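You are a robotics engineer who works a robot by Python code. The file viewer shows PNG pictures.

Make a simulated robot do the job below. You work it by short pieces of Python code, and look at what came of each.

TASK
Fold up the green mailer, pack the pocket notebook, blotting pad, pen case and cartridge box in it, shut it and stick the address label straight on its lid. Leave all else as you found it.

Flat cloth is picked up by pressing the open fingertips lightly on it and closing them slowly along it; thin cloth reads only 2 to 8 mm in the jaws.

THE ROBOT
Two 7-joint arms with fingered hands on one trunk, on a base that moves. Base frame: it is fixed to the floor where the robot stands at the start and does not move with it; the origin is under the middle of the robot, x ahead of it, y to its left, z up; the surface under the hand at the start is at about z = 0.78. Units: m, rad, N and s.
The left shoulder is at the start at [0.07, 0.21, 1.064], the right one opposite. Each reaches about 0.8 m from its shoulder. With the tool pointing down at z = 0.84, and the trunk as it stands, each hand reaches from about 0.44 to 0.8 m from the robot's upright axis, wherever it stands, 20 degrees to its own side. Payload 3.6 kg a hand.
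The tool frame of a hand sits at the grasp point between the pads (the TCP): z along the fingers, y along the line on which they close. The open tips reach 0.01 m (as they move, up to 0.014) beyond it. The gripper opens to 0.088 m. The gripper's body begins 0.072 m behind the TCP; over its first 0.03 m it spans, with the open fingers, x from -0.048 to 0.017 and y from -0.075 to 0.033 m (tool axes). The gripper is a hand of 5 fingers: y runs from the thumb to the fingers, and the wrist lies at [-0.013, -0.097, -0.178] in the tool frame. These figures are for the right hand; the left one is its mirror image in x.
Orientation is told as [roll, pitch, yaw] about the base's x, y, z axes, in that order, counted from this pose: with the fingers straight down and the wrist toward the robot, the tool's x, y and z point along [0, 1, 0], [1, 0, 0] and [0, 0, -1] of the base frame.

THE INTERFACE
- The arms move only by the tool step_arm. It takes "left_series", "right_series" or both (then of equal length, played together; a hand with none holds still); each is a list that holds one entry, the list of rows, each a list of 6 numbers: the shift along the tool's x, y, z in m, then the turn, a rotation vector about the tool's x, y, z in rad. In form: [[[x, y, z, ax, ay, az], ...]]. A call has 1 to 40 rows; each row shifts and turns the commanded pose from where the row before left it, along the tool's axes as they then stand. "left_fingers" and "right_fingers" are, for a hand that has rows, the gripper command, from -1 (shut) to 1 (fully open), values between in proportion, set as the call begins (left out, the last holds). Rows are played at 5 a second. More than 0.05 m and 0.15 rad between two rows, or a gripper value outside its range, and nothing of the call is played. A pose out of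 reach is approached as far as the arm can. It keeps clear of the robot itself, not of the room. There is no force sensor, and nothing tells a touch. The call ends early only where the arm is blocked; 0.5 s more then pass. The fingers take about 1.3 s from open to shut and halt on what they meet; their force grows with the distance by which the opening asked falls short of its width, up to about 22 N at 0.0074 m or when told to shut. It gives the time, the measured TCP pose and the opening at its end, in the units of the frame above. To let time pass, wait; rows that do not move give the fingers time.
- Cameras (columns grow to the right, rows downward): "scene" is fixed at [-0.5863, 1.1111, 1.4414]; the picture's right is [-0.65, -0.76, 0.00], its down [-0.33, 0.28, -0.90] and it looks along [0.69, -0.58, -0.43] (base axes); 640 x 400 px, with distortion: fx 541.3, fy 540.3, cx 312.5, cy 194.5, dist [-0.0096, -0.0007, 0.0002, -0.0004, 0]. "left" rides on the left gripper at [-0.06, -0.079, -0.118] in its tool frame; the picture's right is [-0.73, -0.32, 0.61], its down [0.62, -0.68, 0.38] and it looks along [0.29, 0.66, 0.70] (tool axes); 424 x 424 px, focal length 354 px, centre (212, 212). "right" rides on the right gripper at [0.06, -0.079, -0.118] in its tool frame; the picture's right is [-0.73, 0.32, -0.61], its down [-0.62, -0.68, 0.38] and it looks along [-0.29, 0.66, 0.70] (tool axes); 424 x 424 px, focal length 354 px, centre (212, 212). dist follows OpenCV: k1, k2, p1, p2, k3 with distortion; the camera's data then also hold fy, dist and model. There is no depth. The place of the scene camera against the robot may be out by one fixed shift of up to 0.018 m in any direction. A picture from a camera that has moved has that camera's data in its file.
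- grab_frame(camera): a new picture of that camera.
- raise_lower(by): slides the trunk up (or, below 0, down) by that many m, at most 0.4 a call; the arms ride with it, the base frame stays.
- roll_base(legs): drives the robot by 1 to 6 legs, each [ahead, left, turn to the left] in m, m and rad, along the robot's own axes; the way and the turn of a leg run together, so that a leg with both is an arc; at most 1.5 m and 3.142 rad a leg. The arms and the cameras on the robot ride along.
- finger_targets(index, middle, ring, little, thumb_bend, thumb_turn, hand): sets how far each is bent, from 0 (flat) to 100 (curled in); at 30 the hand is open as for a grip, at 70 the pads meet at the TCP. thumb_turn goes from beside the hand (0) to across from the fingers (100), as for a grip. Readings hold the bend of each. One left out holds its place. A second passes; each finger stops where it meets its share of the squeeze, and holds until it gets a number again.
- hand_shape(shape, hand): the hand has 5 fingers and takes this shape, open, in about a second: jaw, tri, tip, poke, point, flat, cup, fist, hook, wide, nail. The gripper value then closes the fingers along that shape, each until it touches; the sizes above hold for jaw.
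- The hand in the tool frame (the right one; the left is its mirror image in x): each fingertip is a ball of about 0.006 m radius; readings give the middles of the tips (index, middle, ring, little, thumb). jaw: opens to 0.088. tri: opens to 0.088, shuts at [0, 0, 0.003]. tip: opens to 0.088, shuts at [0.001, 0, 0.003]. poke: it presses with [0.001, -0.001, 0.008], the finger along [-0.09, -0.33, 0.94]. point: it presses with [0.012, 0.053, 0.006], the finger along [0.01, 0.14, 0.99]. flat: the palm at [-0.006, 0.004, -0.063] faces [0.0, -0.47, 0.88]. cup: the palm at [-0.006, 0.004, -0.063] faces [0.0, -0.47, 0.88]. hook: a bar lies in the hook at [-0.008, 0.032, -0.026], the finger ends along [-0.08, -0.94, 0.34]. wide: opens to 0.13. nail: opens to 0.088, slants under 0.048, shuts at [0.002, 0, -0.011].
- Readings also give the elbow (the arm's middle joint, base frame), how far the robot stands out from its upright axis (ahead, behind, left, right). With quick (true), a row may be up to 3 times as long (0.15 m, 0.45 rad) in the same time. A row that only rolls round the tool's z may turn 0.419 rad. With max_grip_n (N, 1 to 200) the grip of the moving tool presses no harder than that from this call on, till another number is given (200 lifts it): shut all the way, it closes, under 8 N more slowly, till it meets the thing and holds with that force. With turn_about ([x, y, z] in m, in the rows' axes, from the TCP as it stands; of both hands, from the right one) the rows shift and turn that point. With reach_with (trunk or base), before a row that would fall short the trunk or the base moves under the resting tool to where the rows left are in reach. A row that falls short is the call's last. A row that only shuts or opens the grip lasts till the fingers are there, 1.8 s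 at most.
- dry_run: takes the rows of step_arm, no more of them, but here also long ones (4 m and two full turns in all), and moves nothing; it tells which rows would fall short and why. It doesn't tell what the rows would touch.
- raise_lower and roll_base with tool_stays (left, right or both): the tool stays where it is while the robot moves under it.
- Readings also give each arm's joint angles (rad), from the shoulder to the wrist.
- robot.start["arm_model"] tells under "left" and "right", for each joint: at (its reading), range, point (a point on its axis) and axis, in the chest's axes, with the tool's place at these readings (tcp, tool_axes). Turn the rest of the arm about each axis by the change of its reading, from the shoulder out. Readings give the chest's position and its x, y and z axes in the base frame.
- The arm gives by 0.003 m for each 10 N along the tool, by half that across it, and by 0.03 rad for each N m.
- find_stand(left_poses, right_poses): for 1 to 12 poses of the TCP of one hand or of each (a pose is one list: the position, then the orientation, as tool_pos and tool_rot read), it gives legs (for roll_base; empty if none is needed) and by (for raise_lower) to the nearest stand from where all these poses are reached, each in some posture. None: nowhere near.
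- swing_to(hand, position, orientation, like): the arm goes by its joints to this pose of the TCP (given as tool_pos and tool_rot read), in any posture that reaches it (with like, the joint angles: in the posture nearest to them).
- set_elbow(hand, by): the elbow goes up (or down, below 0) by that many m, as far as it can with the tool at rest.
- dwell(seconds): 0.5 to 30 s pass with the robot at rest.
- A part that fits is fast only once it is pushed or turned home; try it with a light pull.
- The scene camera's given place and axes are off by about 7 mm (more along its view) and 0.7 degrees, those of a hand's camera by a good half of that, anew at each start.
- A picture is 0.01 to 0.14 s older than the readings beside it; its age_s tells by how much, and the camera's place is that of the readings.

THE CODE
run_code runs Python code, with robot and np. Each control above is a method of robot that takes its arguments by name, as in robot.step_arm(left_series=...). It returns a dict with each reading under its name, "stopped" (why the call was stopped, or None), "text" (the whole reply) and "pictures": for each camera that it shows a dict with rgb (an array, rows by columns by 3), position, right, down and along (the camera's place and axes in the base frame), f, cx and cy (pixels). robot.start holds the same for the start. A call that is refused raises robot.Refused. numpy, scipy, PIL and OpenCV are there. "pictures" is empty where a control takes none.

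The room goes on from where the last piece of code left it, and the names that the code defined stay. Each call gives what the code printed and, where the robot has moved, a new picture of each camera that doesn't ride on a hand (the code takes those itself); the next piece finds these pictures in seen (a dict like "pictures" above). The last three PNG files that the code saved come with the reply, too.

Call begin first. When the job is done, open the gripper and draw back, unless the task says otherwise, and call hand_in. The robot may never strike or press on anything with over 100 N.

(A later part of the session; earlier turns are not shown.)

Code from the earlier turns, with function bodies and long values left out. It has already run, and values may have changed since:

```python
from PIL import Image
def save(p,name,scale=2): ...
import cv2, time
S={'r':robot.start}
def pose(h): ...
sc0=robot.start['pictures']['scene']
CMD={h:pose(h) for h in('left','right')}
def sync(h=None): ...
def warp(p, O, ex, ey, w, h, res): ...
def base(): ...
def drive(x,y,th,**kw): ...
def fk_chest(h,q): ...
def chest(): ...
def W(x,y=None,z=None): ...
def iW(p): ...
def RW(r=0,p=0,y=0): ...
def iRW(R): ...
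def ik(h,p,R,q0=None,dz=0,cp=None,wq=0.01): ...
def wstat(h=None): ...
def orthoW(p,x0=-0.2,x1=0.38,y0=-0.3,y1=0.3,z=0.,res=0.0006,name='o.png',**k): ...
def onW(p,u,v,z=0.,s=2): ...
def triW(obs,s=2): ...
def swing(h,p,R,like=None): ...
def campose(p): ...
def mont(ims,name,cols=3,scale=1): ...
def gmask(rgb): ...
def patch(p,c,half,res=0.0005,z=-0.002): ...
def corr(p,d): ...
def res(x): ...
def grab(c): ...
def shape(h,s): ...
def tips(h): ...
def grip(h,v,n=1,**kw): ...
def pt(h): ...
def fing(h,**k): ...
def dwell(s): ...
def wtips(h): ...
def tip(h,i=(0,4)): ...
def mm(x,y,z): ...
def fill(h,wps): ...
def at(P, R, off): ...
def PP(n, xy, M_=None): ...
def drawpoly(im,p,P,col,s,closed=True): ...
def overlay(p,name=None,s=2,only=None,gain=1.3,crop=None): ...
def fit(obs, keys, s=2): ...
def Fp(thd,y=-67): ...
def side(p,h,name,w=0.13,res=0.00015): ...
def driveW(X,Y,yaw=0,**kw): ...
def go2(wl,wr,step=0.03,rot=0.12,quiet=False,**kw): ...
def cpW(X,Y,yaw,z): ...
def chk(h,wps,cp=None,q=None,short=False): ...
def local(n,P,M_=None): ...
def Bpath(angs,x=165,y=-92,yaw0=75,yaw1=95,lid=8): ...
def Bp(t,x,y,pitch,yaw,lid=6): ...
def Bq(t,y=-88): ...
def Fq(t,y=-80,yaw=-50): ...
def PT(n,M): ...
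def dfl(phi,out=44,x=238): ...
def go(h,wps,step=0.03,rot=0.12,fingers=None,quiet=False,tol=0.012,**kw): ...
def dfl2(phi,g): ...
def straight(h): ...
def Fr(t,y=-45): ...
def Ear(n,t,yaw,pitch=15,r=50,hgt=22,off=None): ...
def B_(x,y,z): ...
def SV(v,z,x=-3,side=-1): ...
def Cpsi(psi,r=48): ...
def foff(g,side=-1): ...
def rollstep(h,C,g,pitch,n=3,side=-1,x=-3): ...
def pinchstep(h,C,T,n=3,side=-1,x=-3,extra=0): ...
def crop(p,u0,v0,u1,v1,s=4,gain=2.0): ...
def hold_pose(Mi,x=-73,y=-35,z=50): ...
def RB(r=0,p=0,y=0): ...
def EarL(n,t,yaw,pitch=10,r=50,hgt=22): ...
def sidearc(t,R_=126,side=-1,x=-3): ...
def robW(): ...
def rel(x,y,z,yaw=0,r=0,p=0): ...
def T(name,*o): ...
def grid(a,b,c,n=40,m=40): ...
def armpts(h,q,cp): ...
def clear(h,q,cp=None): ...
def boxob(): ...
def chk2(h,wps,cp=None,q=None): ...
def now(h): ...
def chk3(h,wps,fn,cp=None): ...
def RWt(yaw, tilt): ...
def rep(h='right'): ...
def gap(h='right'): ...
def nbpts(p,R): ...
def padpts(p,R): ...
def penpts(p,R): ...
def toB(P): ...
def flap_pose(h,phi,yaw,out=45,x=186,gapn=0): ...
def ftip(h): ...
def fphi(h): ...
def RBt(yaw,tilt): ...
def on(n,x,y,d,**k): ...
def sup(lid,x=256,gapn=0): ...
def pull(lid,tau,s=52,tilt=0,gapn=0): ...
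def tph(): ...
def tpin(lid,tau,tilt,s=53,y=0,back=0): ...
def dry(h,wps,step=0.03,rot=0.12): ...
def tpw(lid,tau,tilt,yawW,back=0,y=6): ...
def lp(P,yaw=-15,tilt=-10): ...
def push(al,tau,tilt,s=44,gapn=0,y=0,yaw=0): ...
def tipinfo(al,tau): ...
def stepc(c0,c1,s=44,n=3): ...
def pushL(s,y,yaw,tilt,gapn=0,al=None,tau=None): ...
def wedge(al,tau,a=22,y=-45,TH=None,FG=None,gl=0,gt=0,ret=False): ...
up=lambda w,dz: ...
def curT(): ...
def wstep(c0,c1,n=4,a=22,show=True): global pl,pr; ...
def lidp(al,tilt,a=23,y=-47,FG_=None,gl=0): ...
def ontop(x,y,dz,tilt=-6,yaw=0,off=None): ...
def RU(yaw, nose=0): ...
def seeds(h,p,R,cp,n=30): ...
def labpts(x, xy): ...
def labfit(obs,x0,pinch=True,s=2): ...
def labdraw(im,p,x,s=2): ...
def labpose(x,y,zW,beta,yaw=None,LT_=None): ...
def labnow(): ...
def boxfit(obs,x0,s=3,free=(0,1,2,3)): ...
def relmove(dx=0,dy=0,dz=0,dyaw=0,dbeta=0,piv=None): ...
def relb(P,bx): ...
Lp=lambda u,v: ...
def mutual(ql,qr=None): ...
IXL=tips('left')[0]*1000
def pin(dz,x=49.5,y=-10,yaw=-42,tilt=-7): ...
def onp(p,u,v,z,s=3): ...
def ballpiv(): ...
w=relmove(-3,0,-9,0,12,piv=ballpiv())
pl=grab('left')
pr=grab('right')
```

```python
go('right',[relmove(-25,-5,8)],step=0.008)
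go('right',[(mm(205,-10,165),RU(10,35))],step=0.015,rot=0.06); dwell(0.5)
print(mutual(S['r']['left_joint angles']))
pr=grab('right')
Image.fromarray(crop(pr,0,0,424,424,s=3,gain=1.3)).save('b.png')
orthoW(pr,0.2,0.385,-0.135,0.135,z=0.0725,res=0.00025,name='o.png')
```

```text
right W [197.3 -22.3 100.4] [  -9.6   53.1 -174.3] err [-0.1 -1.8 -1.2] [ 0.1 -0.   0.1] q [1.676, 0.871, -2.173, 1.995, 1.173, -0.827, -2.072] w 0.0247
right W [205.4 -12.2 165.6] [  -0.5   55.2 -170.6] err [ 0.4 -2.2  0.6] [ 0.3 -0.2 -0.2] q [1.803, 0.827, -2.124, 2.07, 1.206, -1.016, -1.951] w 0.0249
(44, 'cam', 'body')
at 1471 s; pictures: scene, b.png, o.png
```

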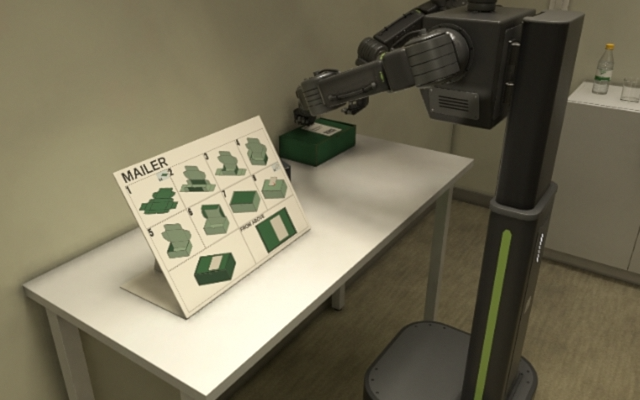

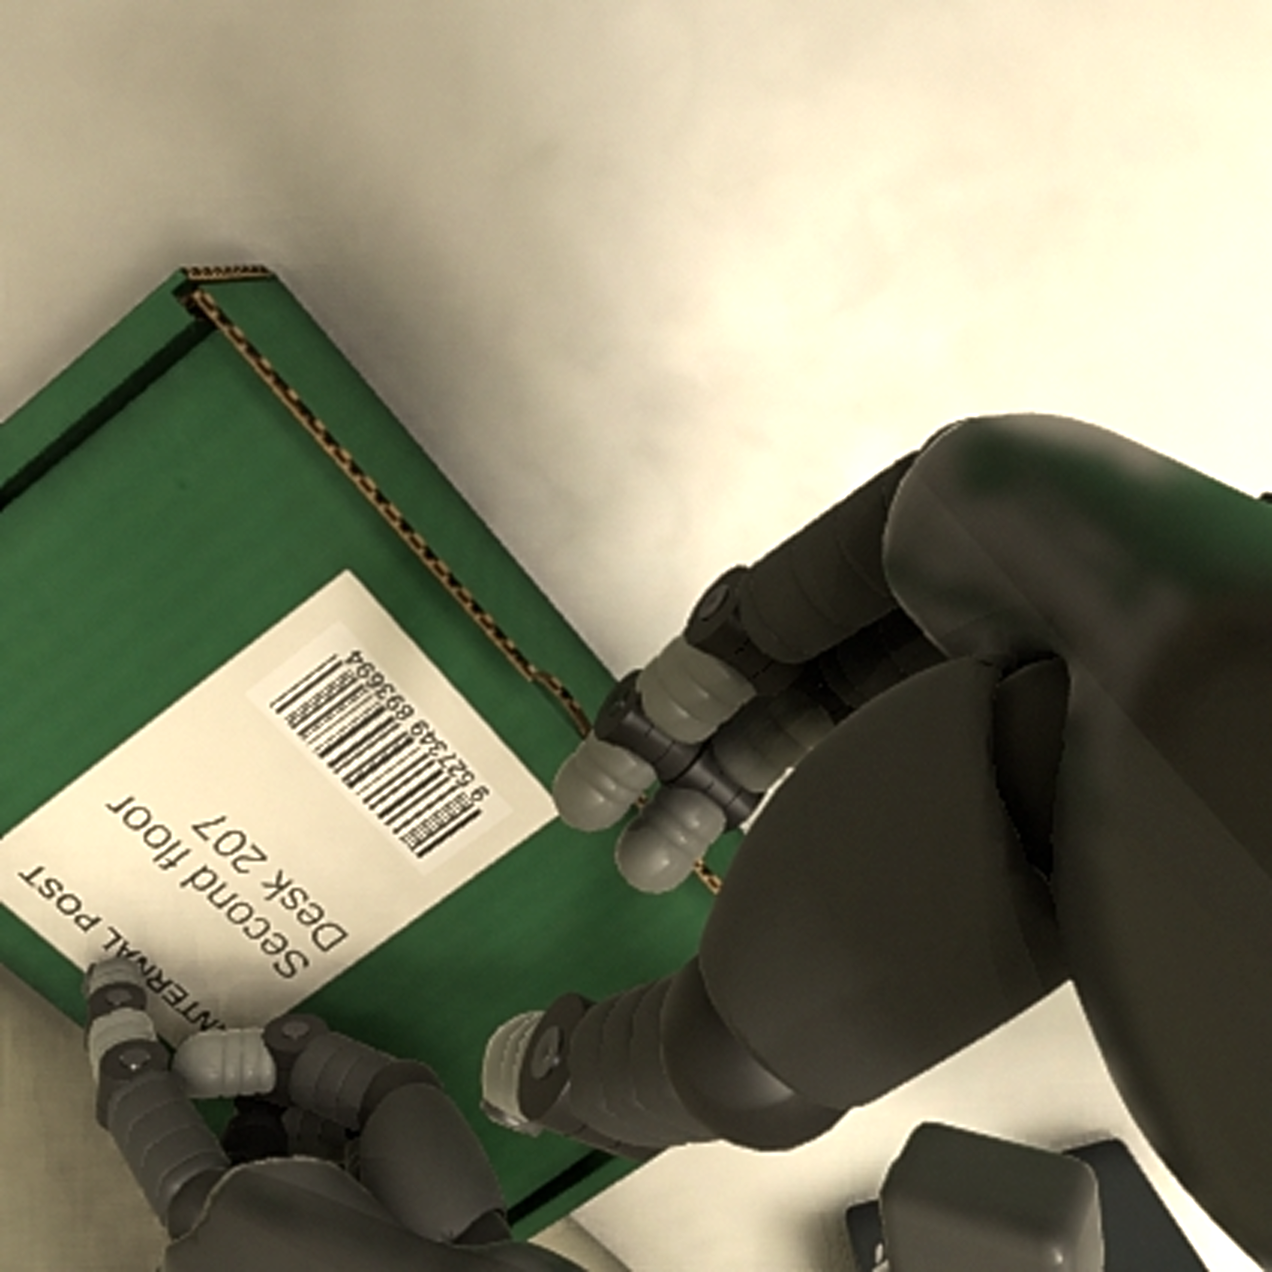

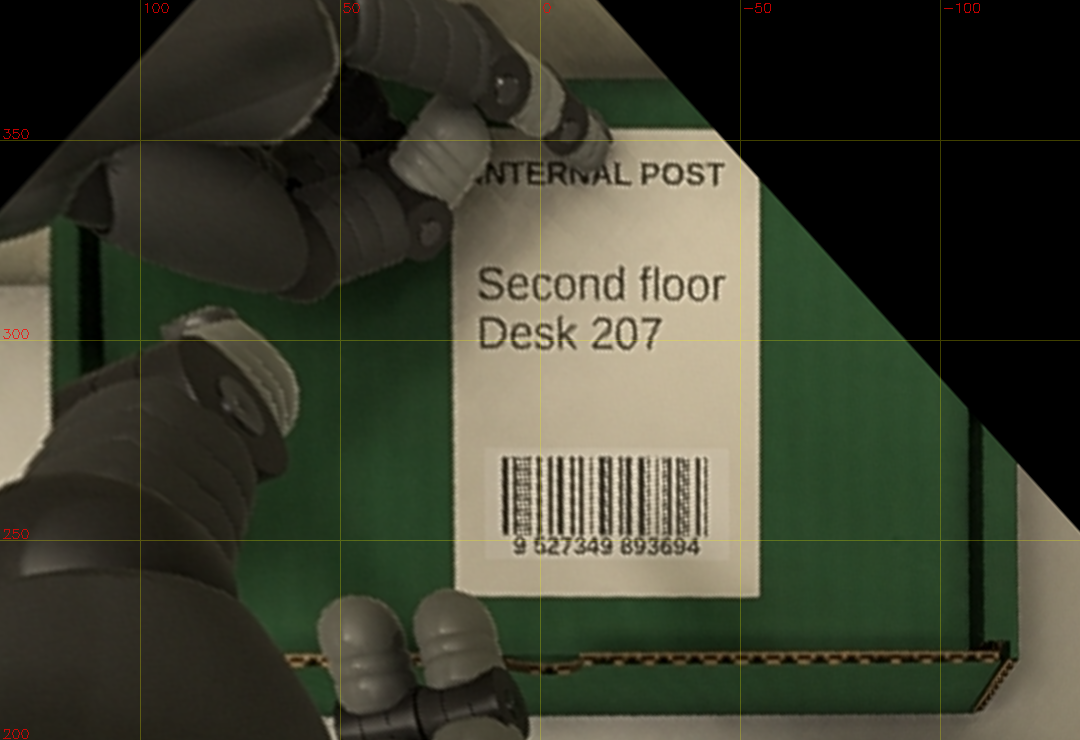

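```python
wr=[(mm(190,-70,200),RU(15,30)),(mm(170,-190,220),RU(30,30))]
chk2('right',wr)
go('right',wr,step=0.025,rot=0.08)
def dab(x,y,dz,yaw=-42,tilt=-5):
    P=B_(x,y,0); P[2]=74.2-(48.5-x)*0.028+6+dz
    return at(P,RWt(yaw,tilt),IXL)
grid=[(48,-19),(48,-47),(48,9),(22,9),(22,-19),(22,-47),(0,-47),(0,-19),(0,9),(-24,9),(-24,-19),(-24,-47),(-48,-47),(-48,-19),(-48,9)]
for g in [(48,-47),(0,-47),(-48,-47),(-48,9)]:
    k=ik('left',*dab(*g,0)); print(g,np.round(k['q'],2),round(k['margin'],2),mutual(k['q']),{a:b for a,b in clear('left',k['q']).items() if b[0]<70})
pr=grab('right'); save(pr,'b.png')
```

```text
[190. -70. 200.] [   0.   60. -165.] [ 1.67  1.16 -1.88  2.2   1.16 -1.1  -2.25] 0.000 0.000 m0.31 {}
[ 170. -190.  220.] [   0.   60. -150.] [ 2.41  1.49 -2.57  2.11  1.46 -1.02 -3.  ] 0.005 0.054 m0.00 {}
right W [ 171.8 -174.8  216.2] [  -0.8   60.2 -152.8] err [ 1.8 15.2 -3.8] [ 0.5  0.  -2.1] q [1.986, 1.504, -2.128, 2.103, 1.473, -1.03, -3.012] w 0.0249
['right hand out of reach, approached as far as the arm can: row 8 (row 8: joint 7 at its end (1 is at the shoulder); short by 0.017 m and 0.035 rad)', "right joints allow a turn about the tool's z of: [1.571, -0.349]", 'trunk travel left (down, up): [-0.744, 0.196]']
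Traceback (most recent call last):
  File "code252", line 3, in <module>
    go('right',wr,step=0.025,rot=0.08)
    ~~^^^^^^^^^^^^^^^^^^^^^^^^^^^^^^^^
  File "code59", line 12, in go
    status(h); print([l for l in r['text'].split('\n') if ':' not in l[:26] or 'short' in l]); sync(h); raise RuntimeError('fell short')
                                                                                                        ^^^^^^^^^^^^^^^^^^^^^^^^^^^^^^^^
RuntimeError: fell short
at 1473 s; pictures: scene
```

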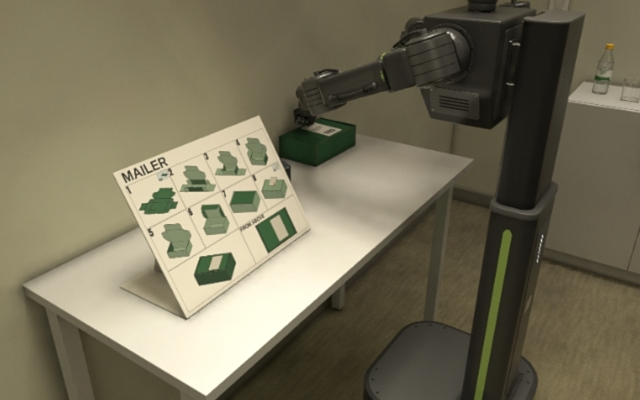

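```python
c,C=chest(); q0=np.array(S['r']['right_joint angles'])
k=ik('right',mm(190,-180,200),RWt(35,0),q0=[1.4,1.3,-1.6,2.1,1.0,-1.1,0.5]); q1=k['q']; print(np.round(q0,2),np.round(q1,2),k['ep'],k['margin'])
path=[]
for t in np.linspace(0,1,7)[1:]:
    q=q0*(1-t)+q1*t; a,B,_,_=fk_chest('right',q); path.append((c+C@a,C@B)); print(np.round(iW(c+C@a)*1000),{a:b for a,b in clear('right',q).items() if b[0]<90},mutual(S['r']['left_joint angles'],q))
def dab(x,y,dz,yaw=-42,tilt=-5):
    P=B_(x,y,0); P[2]=74.2-(48.5-x)*0.028+6+dz
    return at(P,RWt(yaw,tilt),IXL)
for g in [(48,-47),(0,-47),(-48,-47),(-48,9),(48,9)]:
    k=ik('left',*dab(*g,0)); print(g,np.round(k['q'],2),round(k['margin'],2),mutual(k['q'],q1),{a:b for a,b in clear('left',k['q']).items() if b[0]<70})
dry('right',path,step=0.04,rot=0.14)
```

```text
[ 1.99  1.5  -2.13  2.1   1.47 -1.03 -3.01] [ 1.1   1.4  -1.2   1.86  1.59 -0.87 -0.2 ] 2.1622053206734654e-06 0.5416740511265087
[ 182. -192.  217.] {} (205, 'cam', 'kn')
[ 187. -202.  214.] {} (188, 'cam', 'kn')
[ 187. -206.  208.] {} (181, 'cam', 'kn')
[ 186. -203.  203.] {} (183, 'cam', 'kn')
[ 186. -193.  199.] {} (181, 'cam', 'kn')
[ 190. -180.  200.] {} (192, 'cam', 'kn')
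(48, -47) [ 1.15 -0.2  -1.43  0.67  0.98 -0.66  0.24] 0.2 (155, 'cam', 'kn') {'box': (52, 'body')}
(0, -47) [ 1.1  -0.06 -1.47  1.05  0.75 -0.78  0.55] 0.34 (162, 'body', 'kn') {'box': (51, 'body')}
(-48, -47) [ 1.09  0.02 -1.54  1.3   0.61 -0.87  0.76] 0.42 (154, 'body', 'kn') {'box': (49, 'body')}
(-48, 9) [ 1.08  0.2  -1.53  1.48  0.62 -0.87  0.76] 0.54 (201, 'kn', 'kn') {'board': (67, 'upper'), 'box': (49, 'body')}
(48, 9) [ 1.12  0.02 -1.41  0.96  0.92 -0.72  0.3 ] 0.42 (207, 'cam', 'kn') {'box': (52, 'body')}
24
every row is in reach
right fingertips at the last pose, as now bent (base frame): [[0.655, -0.196, 0.977], [0.664, -0.207, 0.977], [0.666, -0.222, 1.036], [0.674, -0.228, 1.04], [0.636, -0.232, 0.978]]
at 1473 s; pictures: scene
```

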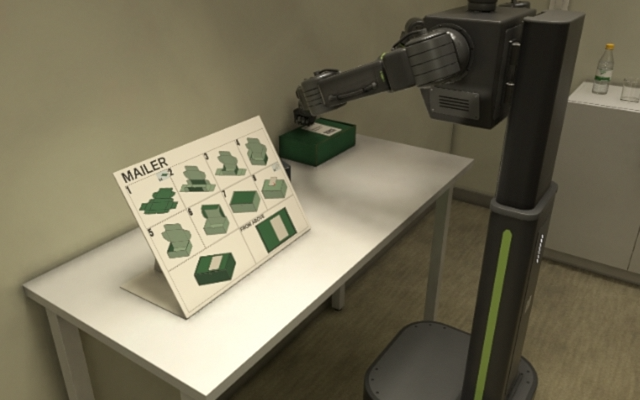

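```python
go('right',path,step=0.04,rot=0.14)
grip('right',1,n=1,max_grip_n=200); shape('right','flat')
go('right',[(mm(235,-170,170),RWt(65,0))],step=0.03)
last=(48.5,-10)
def press(x,y,depth=3.0,hold=0.6):
    global last
    go('left',[dab(*last,7),dab(x,y,7),dab(x,y,2)],step=0.01,quiet=True)
    go('left',[dab(x,y,-depth)],step=0.0017,quiet=True); dwell(hold)
    e=(pose('left')[0]-CMD['left'][0])*1000; t=wtips('left')[0]*1000
    print((x,y),'give %.1f'%e[2],'tip',np.round(toB(t),1),np.round(tips('left')[0]*1000,1)); last=(x,y)
for g in [(22,-19),(0,-19),(-24,-19),(-47,-19)]: press(*g)
pr=grab('right'); save(pr,'b.png'); pl=grab('left'); save(pl,'a.png')
```

```text
right W [ 188.2 -181.2  199.7] [-0.5  0.1 34.7] err [-1.7 -1.2 -0.3] [-0.4 -0.2 -0.3] q [1.848, 1.398, -2.054, 1.868, 1.676, -0.717, -0.211] w 0.0249
right W [ 233.8 -169.9  171.5] [-0.1  0.2 65.1] err [-1.2  0.1  1.5] [-0.3 -0.   0.1] q [1.607, 1.122, -1.892, 1.412, 2.232, -0.925, -1.136] w 0.0
(22, -19) give 1.8 tip [ 22.3 -21.5  78.2] [-10.8  53.7  -0.2]
(0, -19) give 2.5 tip [ -0.6 -21.7  78. ] [-12.3  54.    0.1]
(-24, -19) give 1.9 tip [-22.7 -21.8  76.3] [-11.9  53.8   0.4]
(-47, -19) give 1.7 tip [-45.8 -20.5  75.9] [-11.2  52.6  -0.2]
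at 1499 s; pictures: scene, b.png, a.png
```

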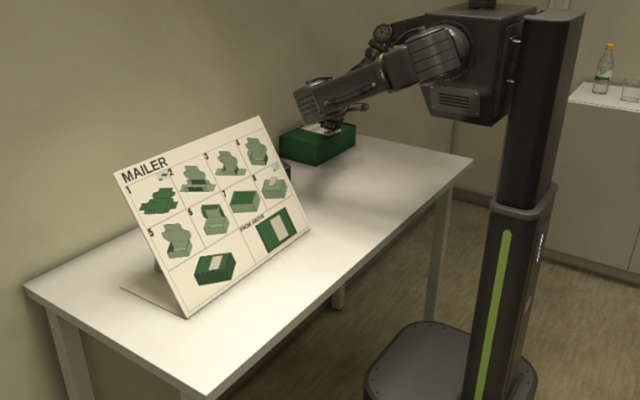

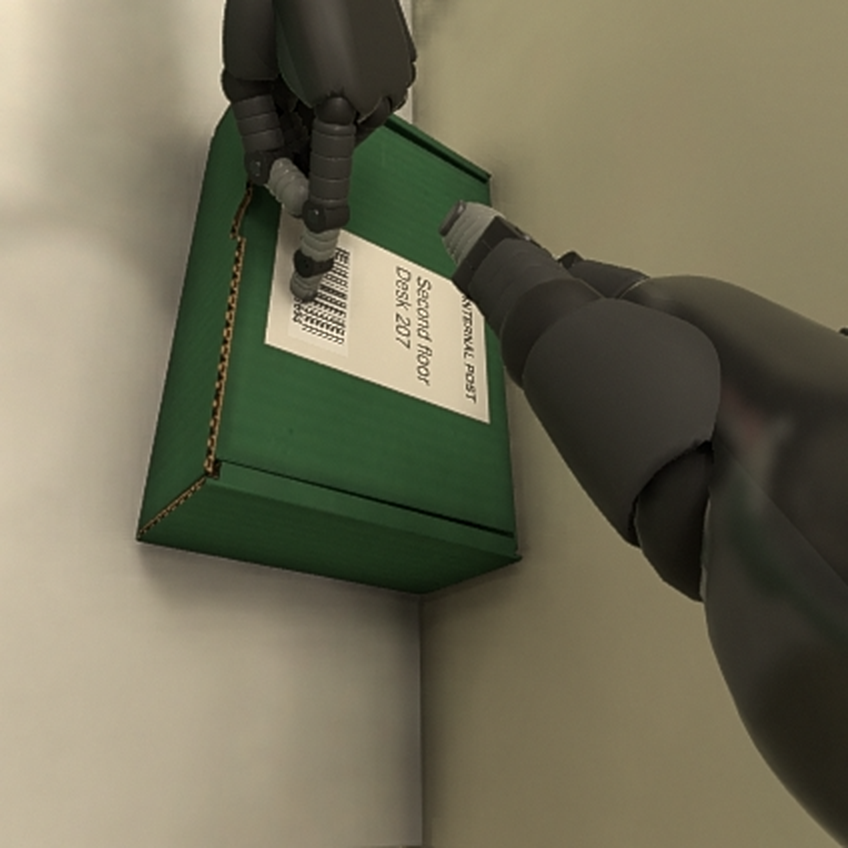

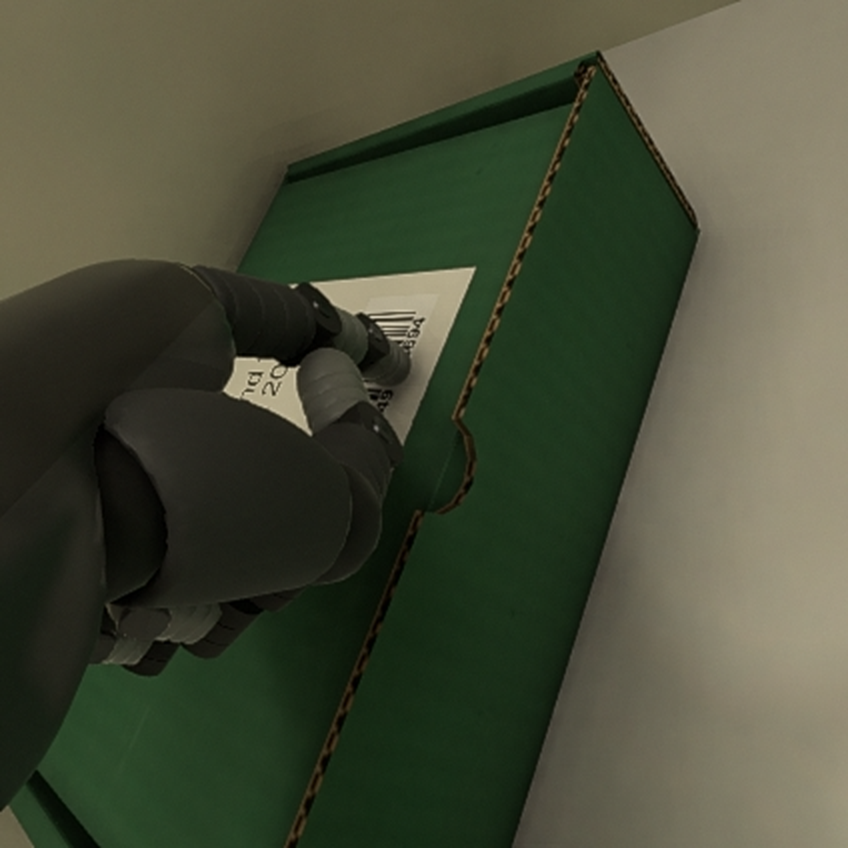

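```python
for g in [(-47,-46),(-24,-46),(0,-46),(24,-46),(48,-46),(48,-19),(48,11),(24,11),(0,11),(-24,11),(-47,11)]: press(*g,depth=3.3,hold=0.5)
press(1,-18,depth=5,hold=1.5)
pr=grab('right'); save(pr,'b.png')
```

```text
(-47, -46) give 2.7 tip [-47.4 -49.3  76.8] [-12.5  53.8  -0.3]
(-24, -46) give 1.7 tip [-23.1 -48.8  76.3] [-11.9  53.7  -0.2]
(0, -46) give 2.0 tip [  2.5 -49.4  77.5] [-11.2  54.4   0. ]
(24, -46) give 1.6 tip [ 24.4 -51.   77.1] [-11.9  54.2   0.3]
(48, -46) give 2.0 tip [ 49.8 -49.4  79. ] [-10.9  52.8  -0.4]
(48, -19) give 2.8 tip [ 49.3 -21.5  79.4] [-11.2  54.5   0.2]
(48, 11) give 2.6 tip [50.1  7.4 79.9] [-10.8  54.1  -0.4]
(24, 11) give 2.8 tip [24.6  6.4 78.3] [-12.4  54.8   0.4]
(0, 11) give 2.9 tip [ 1.3  8.6 77.4] [-10.5  53.6   0.8]
(-24, 11) give 2.7 tip [-23.4   6.5  77.6] [-12.3  54.6  -0.2]
(-47, 11) give 1.9 tip [-45.8   9.   75.8] [-10.5  53.5  -0.2]
(1, -18) give 2.3 tip [  1.6 -21.1  77.2] [-12.2  54.6  -1. ]
at 1539 s; pictures: scene, b.png
```

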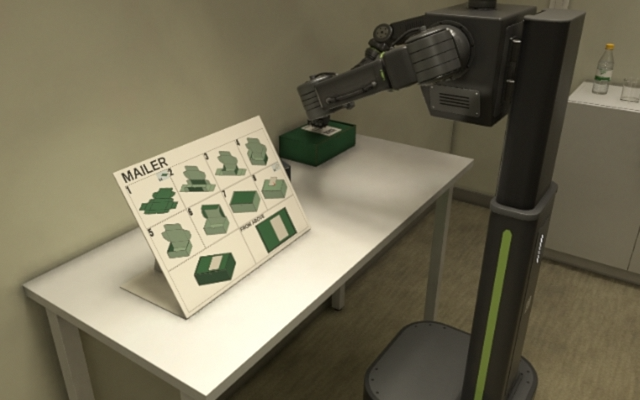

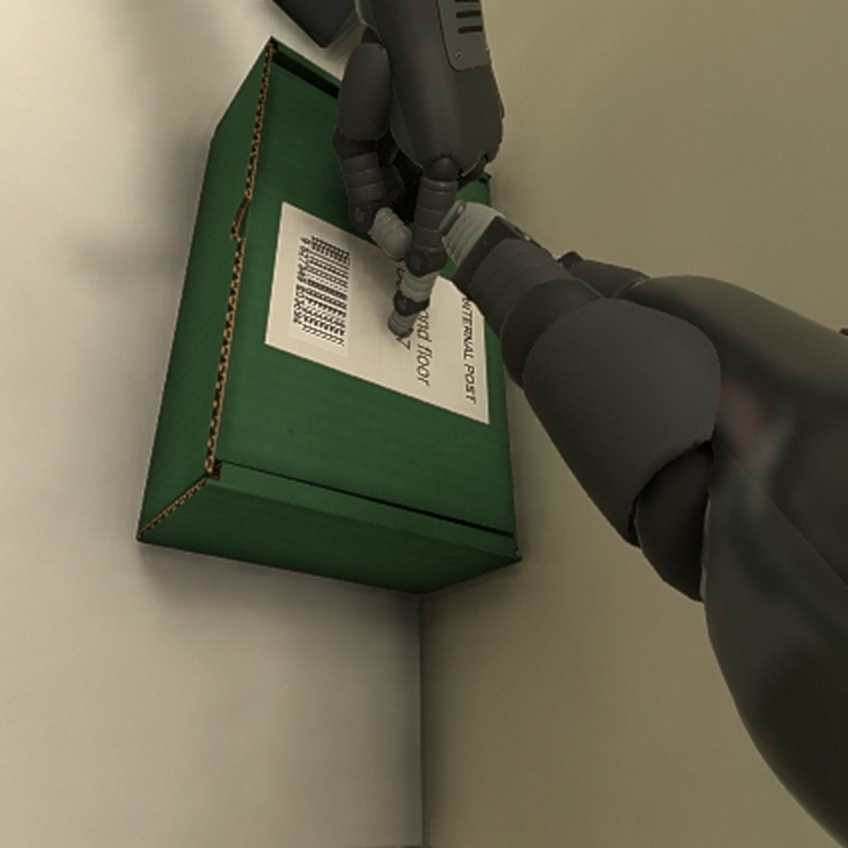

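```python
p0=grab('right')
go('left',[dab(1,-18,-3.5)],step=0.002,quiet=True)
go('left',[dab(14,-18,-3.5)],step=0.002)
p1=grab('right')
def shift(pa,pb,box):
    u0,v0,u1,v1=box; a=cv2.cvtColor(pa['rgb'][v0:v1,u0:u1],cv2.COLOR_RGB2GRAY).astype(np.float32); b=cv2.cvtColor(pb['rgb'][v0:v1,u0:u1],cv2.COLOR_RGB2GRAY).astype(np.float32)
    return np.round(cv2.phaseCorrelate(a,b,cv2.createHanningWindow(a.shape[::-1],cv2.CV_32F))[0],2)
print('label',shift(p0,p1,(125,125,180,185)),shift(p0,p1,(205,172,253,220)),'box',shift(p0,p1,(60,215,124,279)))
print(np.round(toB(wtips('left')[0]*1000),1))
mont([crop(p0,110,80,280,250,s=4,gain=1.3),crop(p1,110,80,280,250,s=4,gain=1.3)],'m.png',cols=2)
```

```text
left W [278.1  22.2  74. ] [ -0.3  -5.4 -42.5] err [ 0.2 -1.5  3.7] [-0.5 -0.1 -0.5] q [1.145, 0.009, -1.555, 1.065, 0.831, -0.698, 0.541] w 0.0214
label [0.77 0.07] [ 0.19 -0.23] box [ 0.2  -0.38]
[ 12.7 -21.9  78.9]
at 1541 s; pictures: scene, m.png
```

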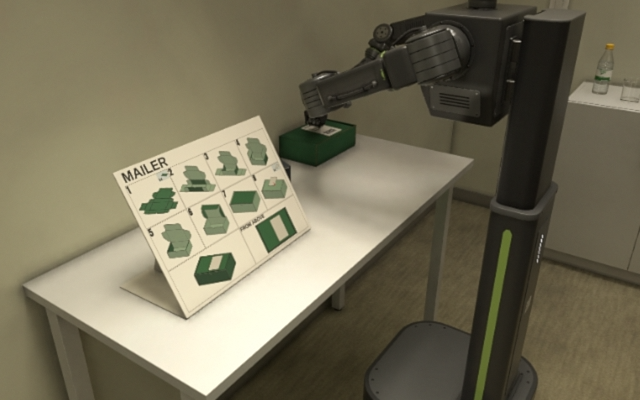

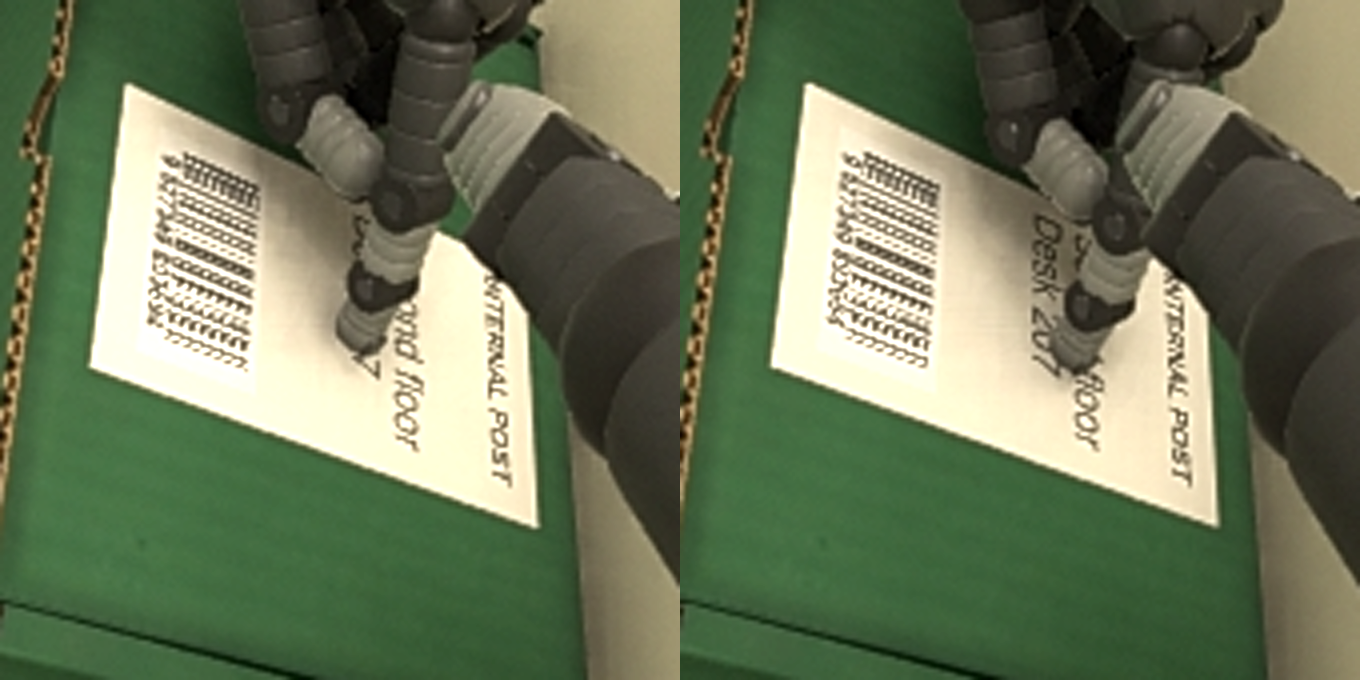

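```python
last=(14,-18)
for y in (-18,-43,9):
    go('left',[dab(*last,7),dab(-46,y,7),dab(-46,y,2)],step=0.012,quiet=True)
    go('left',[dab(-46,y,-3.0)],step=0.0017,quiet=True)
    go('left',[dab(46,y,-3.0)],step=0.005); last=(46,y)
go('left',[dab(*last,10),dab(25,30,60),(mm(235,200,190),RWt(-65,0))],step=0.02)
shape('left','flat')
dwell(5)
pr=grab('right'); pl=grab('left'); save(pr,'b.png'); save(pl,'a.png')
orthoW(pr,0.2,0.385,-0.135,0.135,z=0.0725,res=0.00025,name='o.png'); now('left')
```

```text
left W [310.4  21.9  74.2] [ -0.2  -5.4 -42.5] err [ 0.5 -2.3  2.5] [-0.5 -0.2 -0.5] q [1.169, -0.082, -1.538, 0.827, 1.009, -0.628, 0.326] w 0.0215
left W [310.7  -1.7  72.2] [ -0.4  -5.5 -42.3] err [ 0.4 -0.9  0.5] [-0.6 -0.1 -0.4] q [1.162, -0.183, -1.518, 0.689, 1.033, -0.613, 0.269] w 0.0217
left W [308.4  49.5  73.2] [ -0.5  -5.6 -42.5] err [-1.  -1.7  1.5] [-0.8 -0.1 -0.6] q [1.176, 0.021, -1.573, 0.948, 1.004, -0.616, 0.368] w 0.0215
left W [235.2 199.9 189.7] [ -0.2   0.  -65. ] err [ 0.2 -0.1 -0.3] [-0.1  0.2 -0. ] q [1.381, 0.613, -1.511, 1.639, 1.501, -0.888, -0.148] w 0.0211
left clear {'board': (77, 'fore'), 'wall': (73, 'kn')}
at 1573 s; pictures: scene, b.png, a.png, o.png
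```

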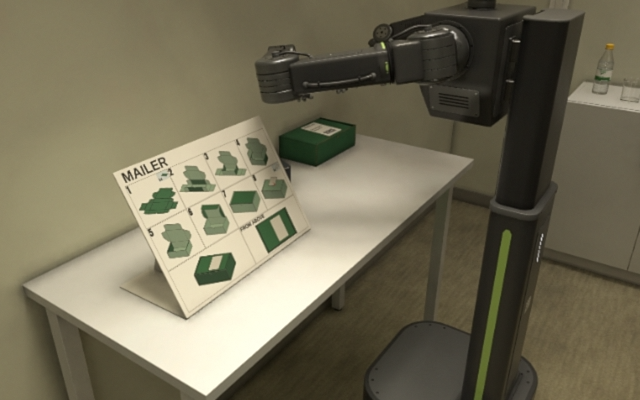

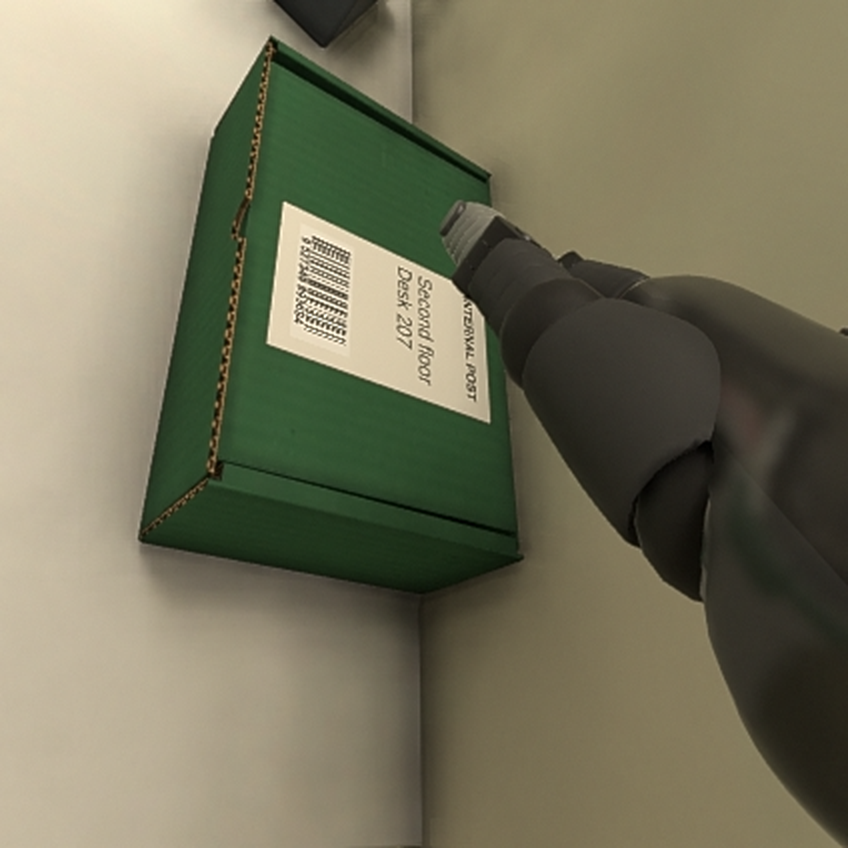

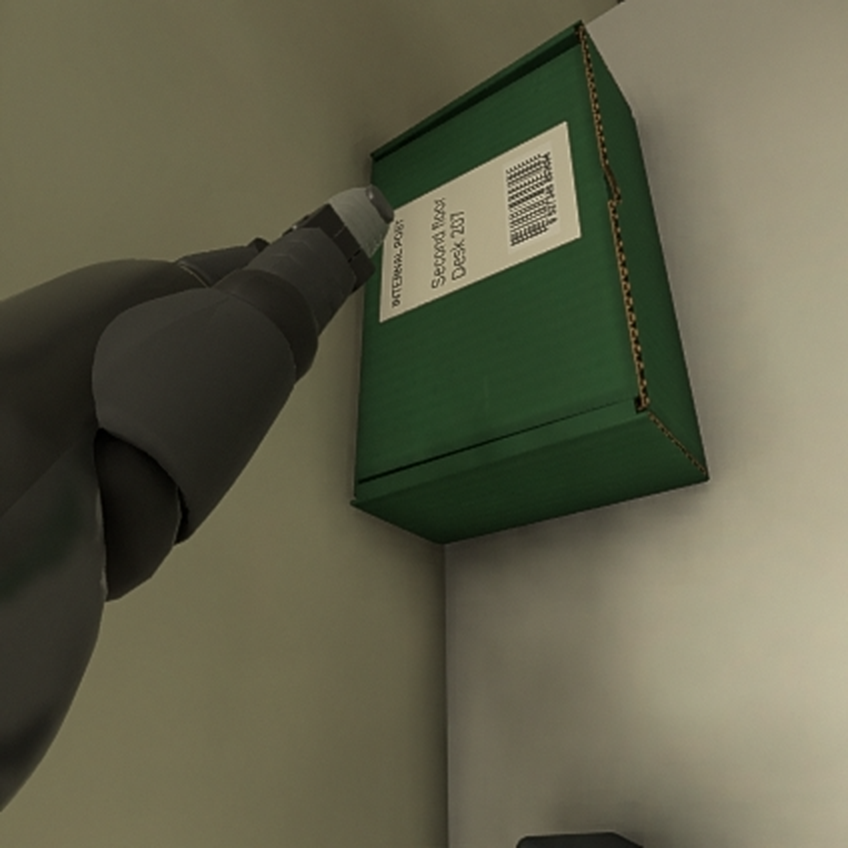

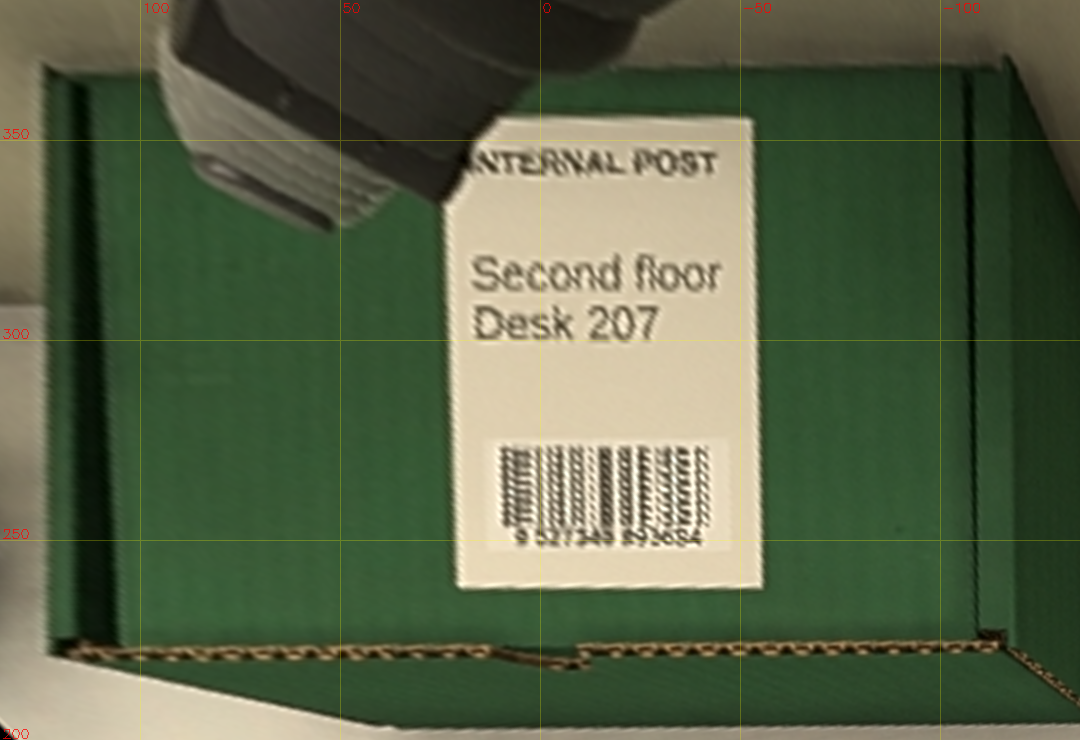

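```python
go2([(mm(170,260,290),RWt(-35,0))],[(mm(180,-110,240),RWt(25,0))],step=0.03)
dwell(20)
pr=grab('right'); pl=grab('left'); mont([pl,pr],'a.png',cols=2,scale=1.5)
shape('left','jaw'); shape('right','jaw')
driveW(-560,165,0); sync(); wstat()
ps=grab('scene')
mont([sc0,ps],'m.png',cols=1,scale=1.5)
```

```text
left W [172.3 260.6 288.9] [ -0.1   0.  -35.3] err [ 2.3  0.6 -1.1] [-0.1  0.1 -0.3] q [1.574, 0.892, -1.48, 2.147, 1.215, -1.136, 0.716] w 0.0004
right W [ 180.6 -111.3  239.5] [-0.5 -0.1 25. ] err [ 0.6 -1.3 -0.5] [-0.4 -0.3  0. ] q [1.895, 1.332, -2.005, 2.1, 1.307, -0.826, 0.433] w 0.0
base [-0.1616 -0.0619  0.251 ] None
robot W [-562.  165.] -0.34377467707849424
left W [-85.9 260.  288.9] [  0.    0.  -35.6] err [0. 0. 0.] [0. 0. 0.] q [1.574, 0.89, -1.48, 2.145, 1.216, -1.134, 0.714] w 0.0877
right W [ -78.2 -113.7  240.1] [-0.4  0.  24.8] err [0. 0. 0.] [0. 0. 0.] q [1.895, 1.332, -2.005, 2.098, 1.311, -0.826, 0.431] w 0.0858
at 1599 s; pictures: scene, a.png, m.png
```

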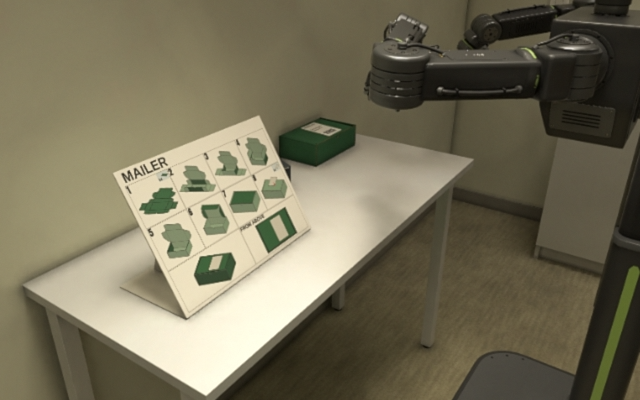

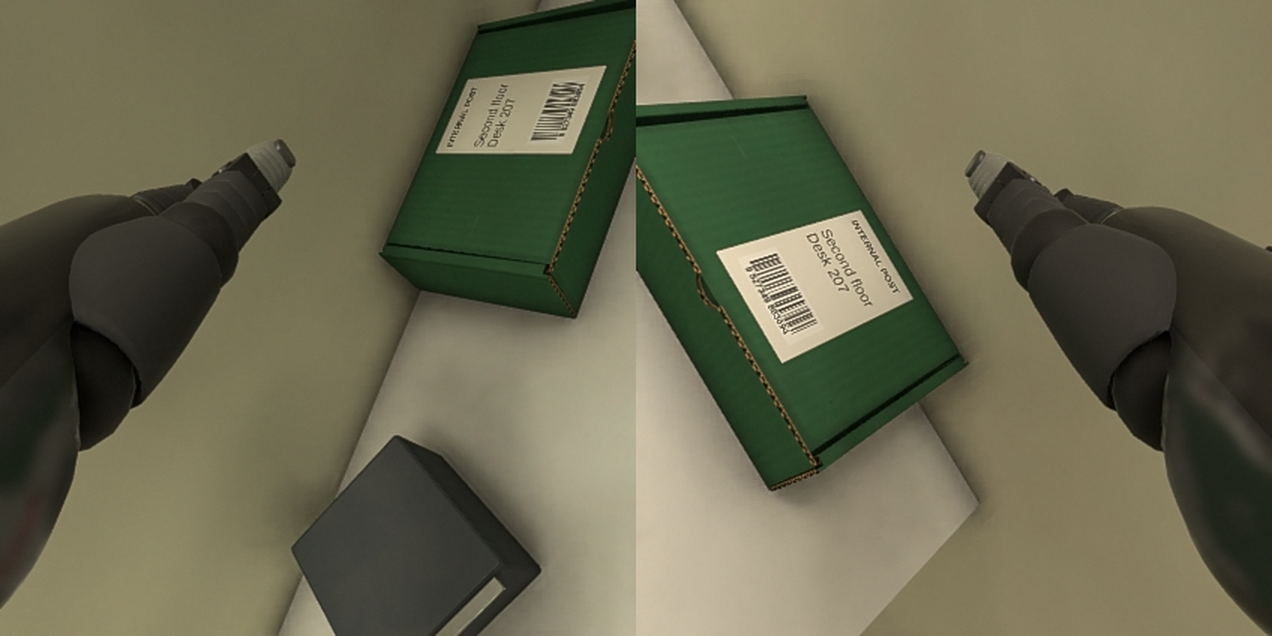

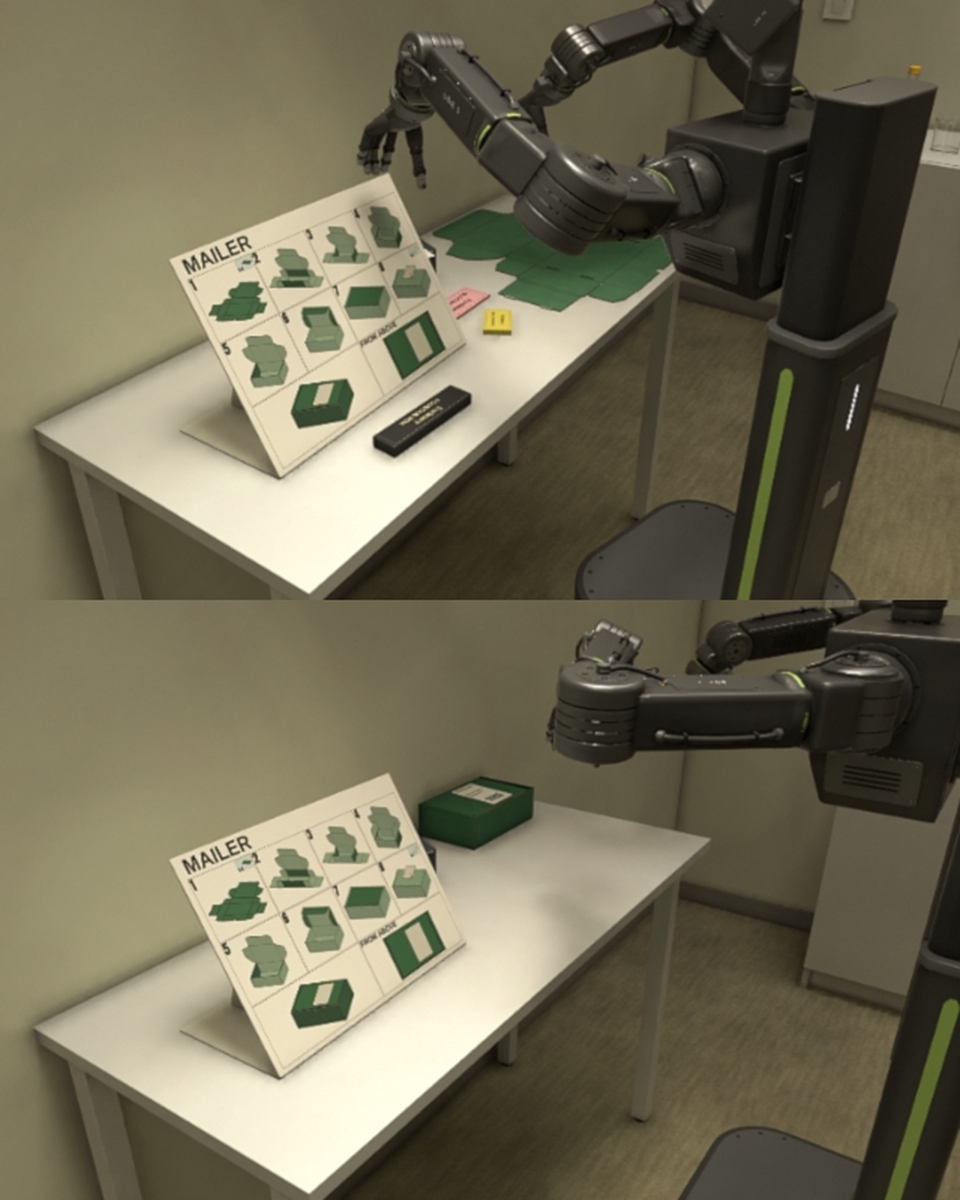

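Request:
hand_in()

```text
Handed in.
```

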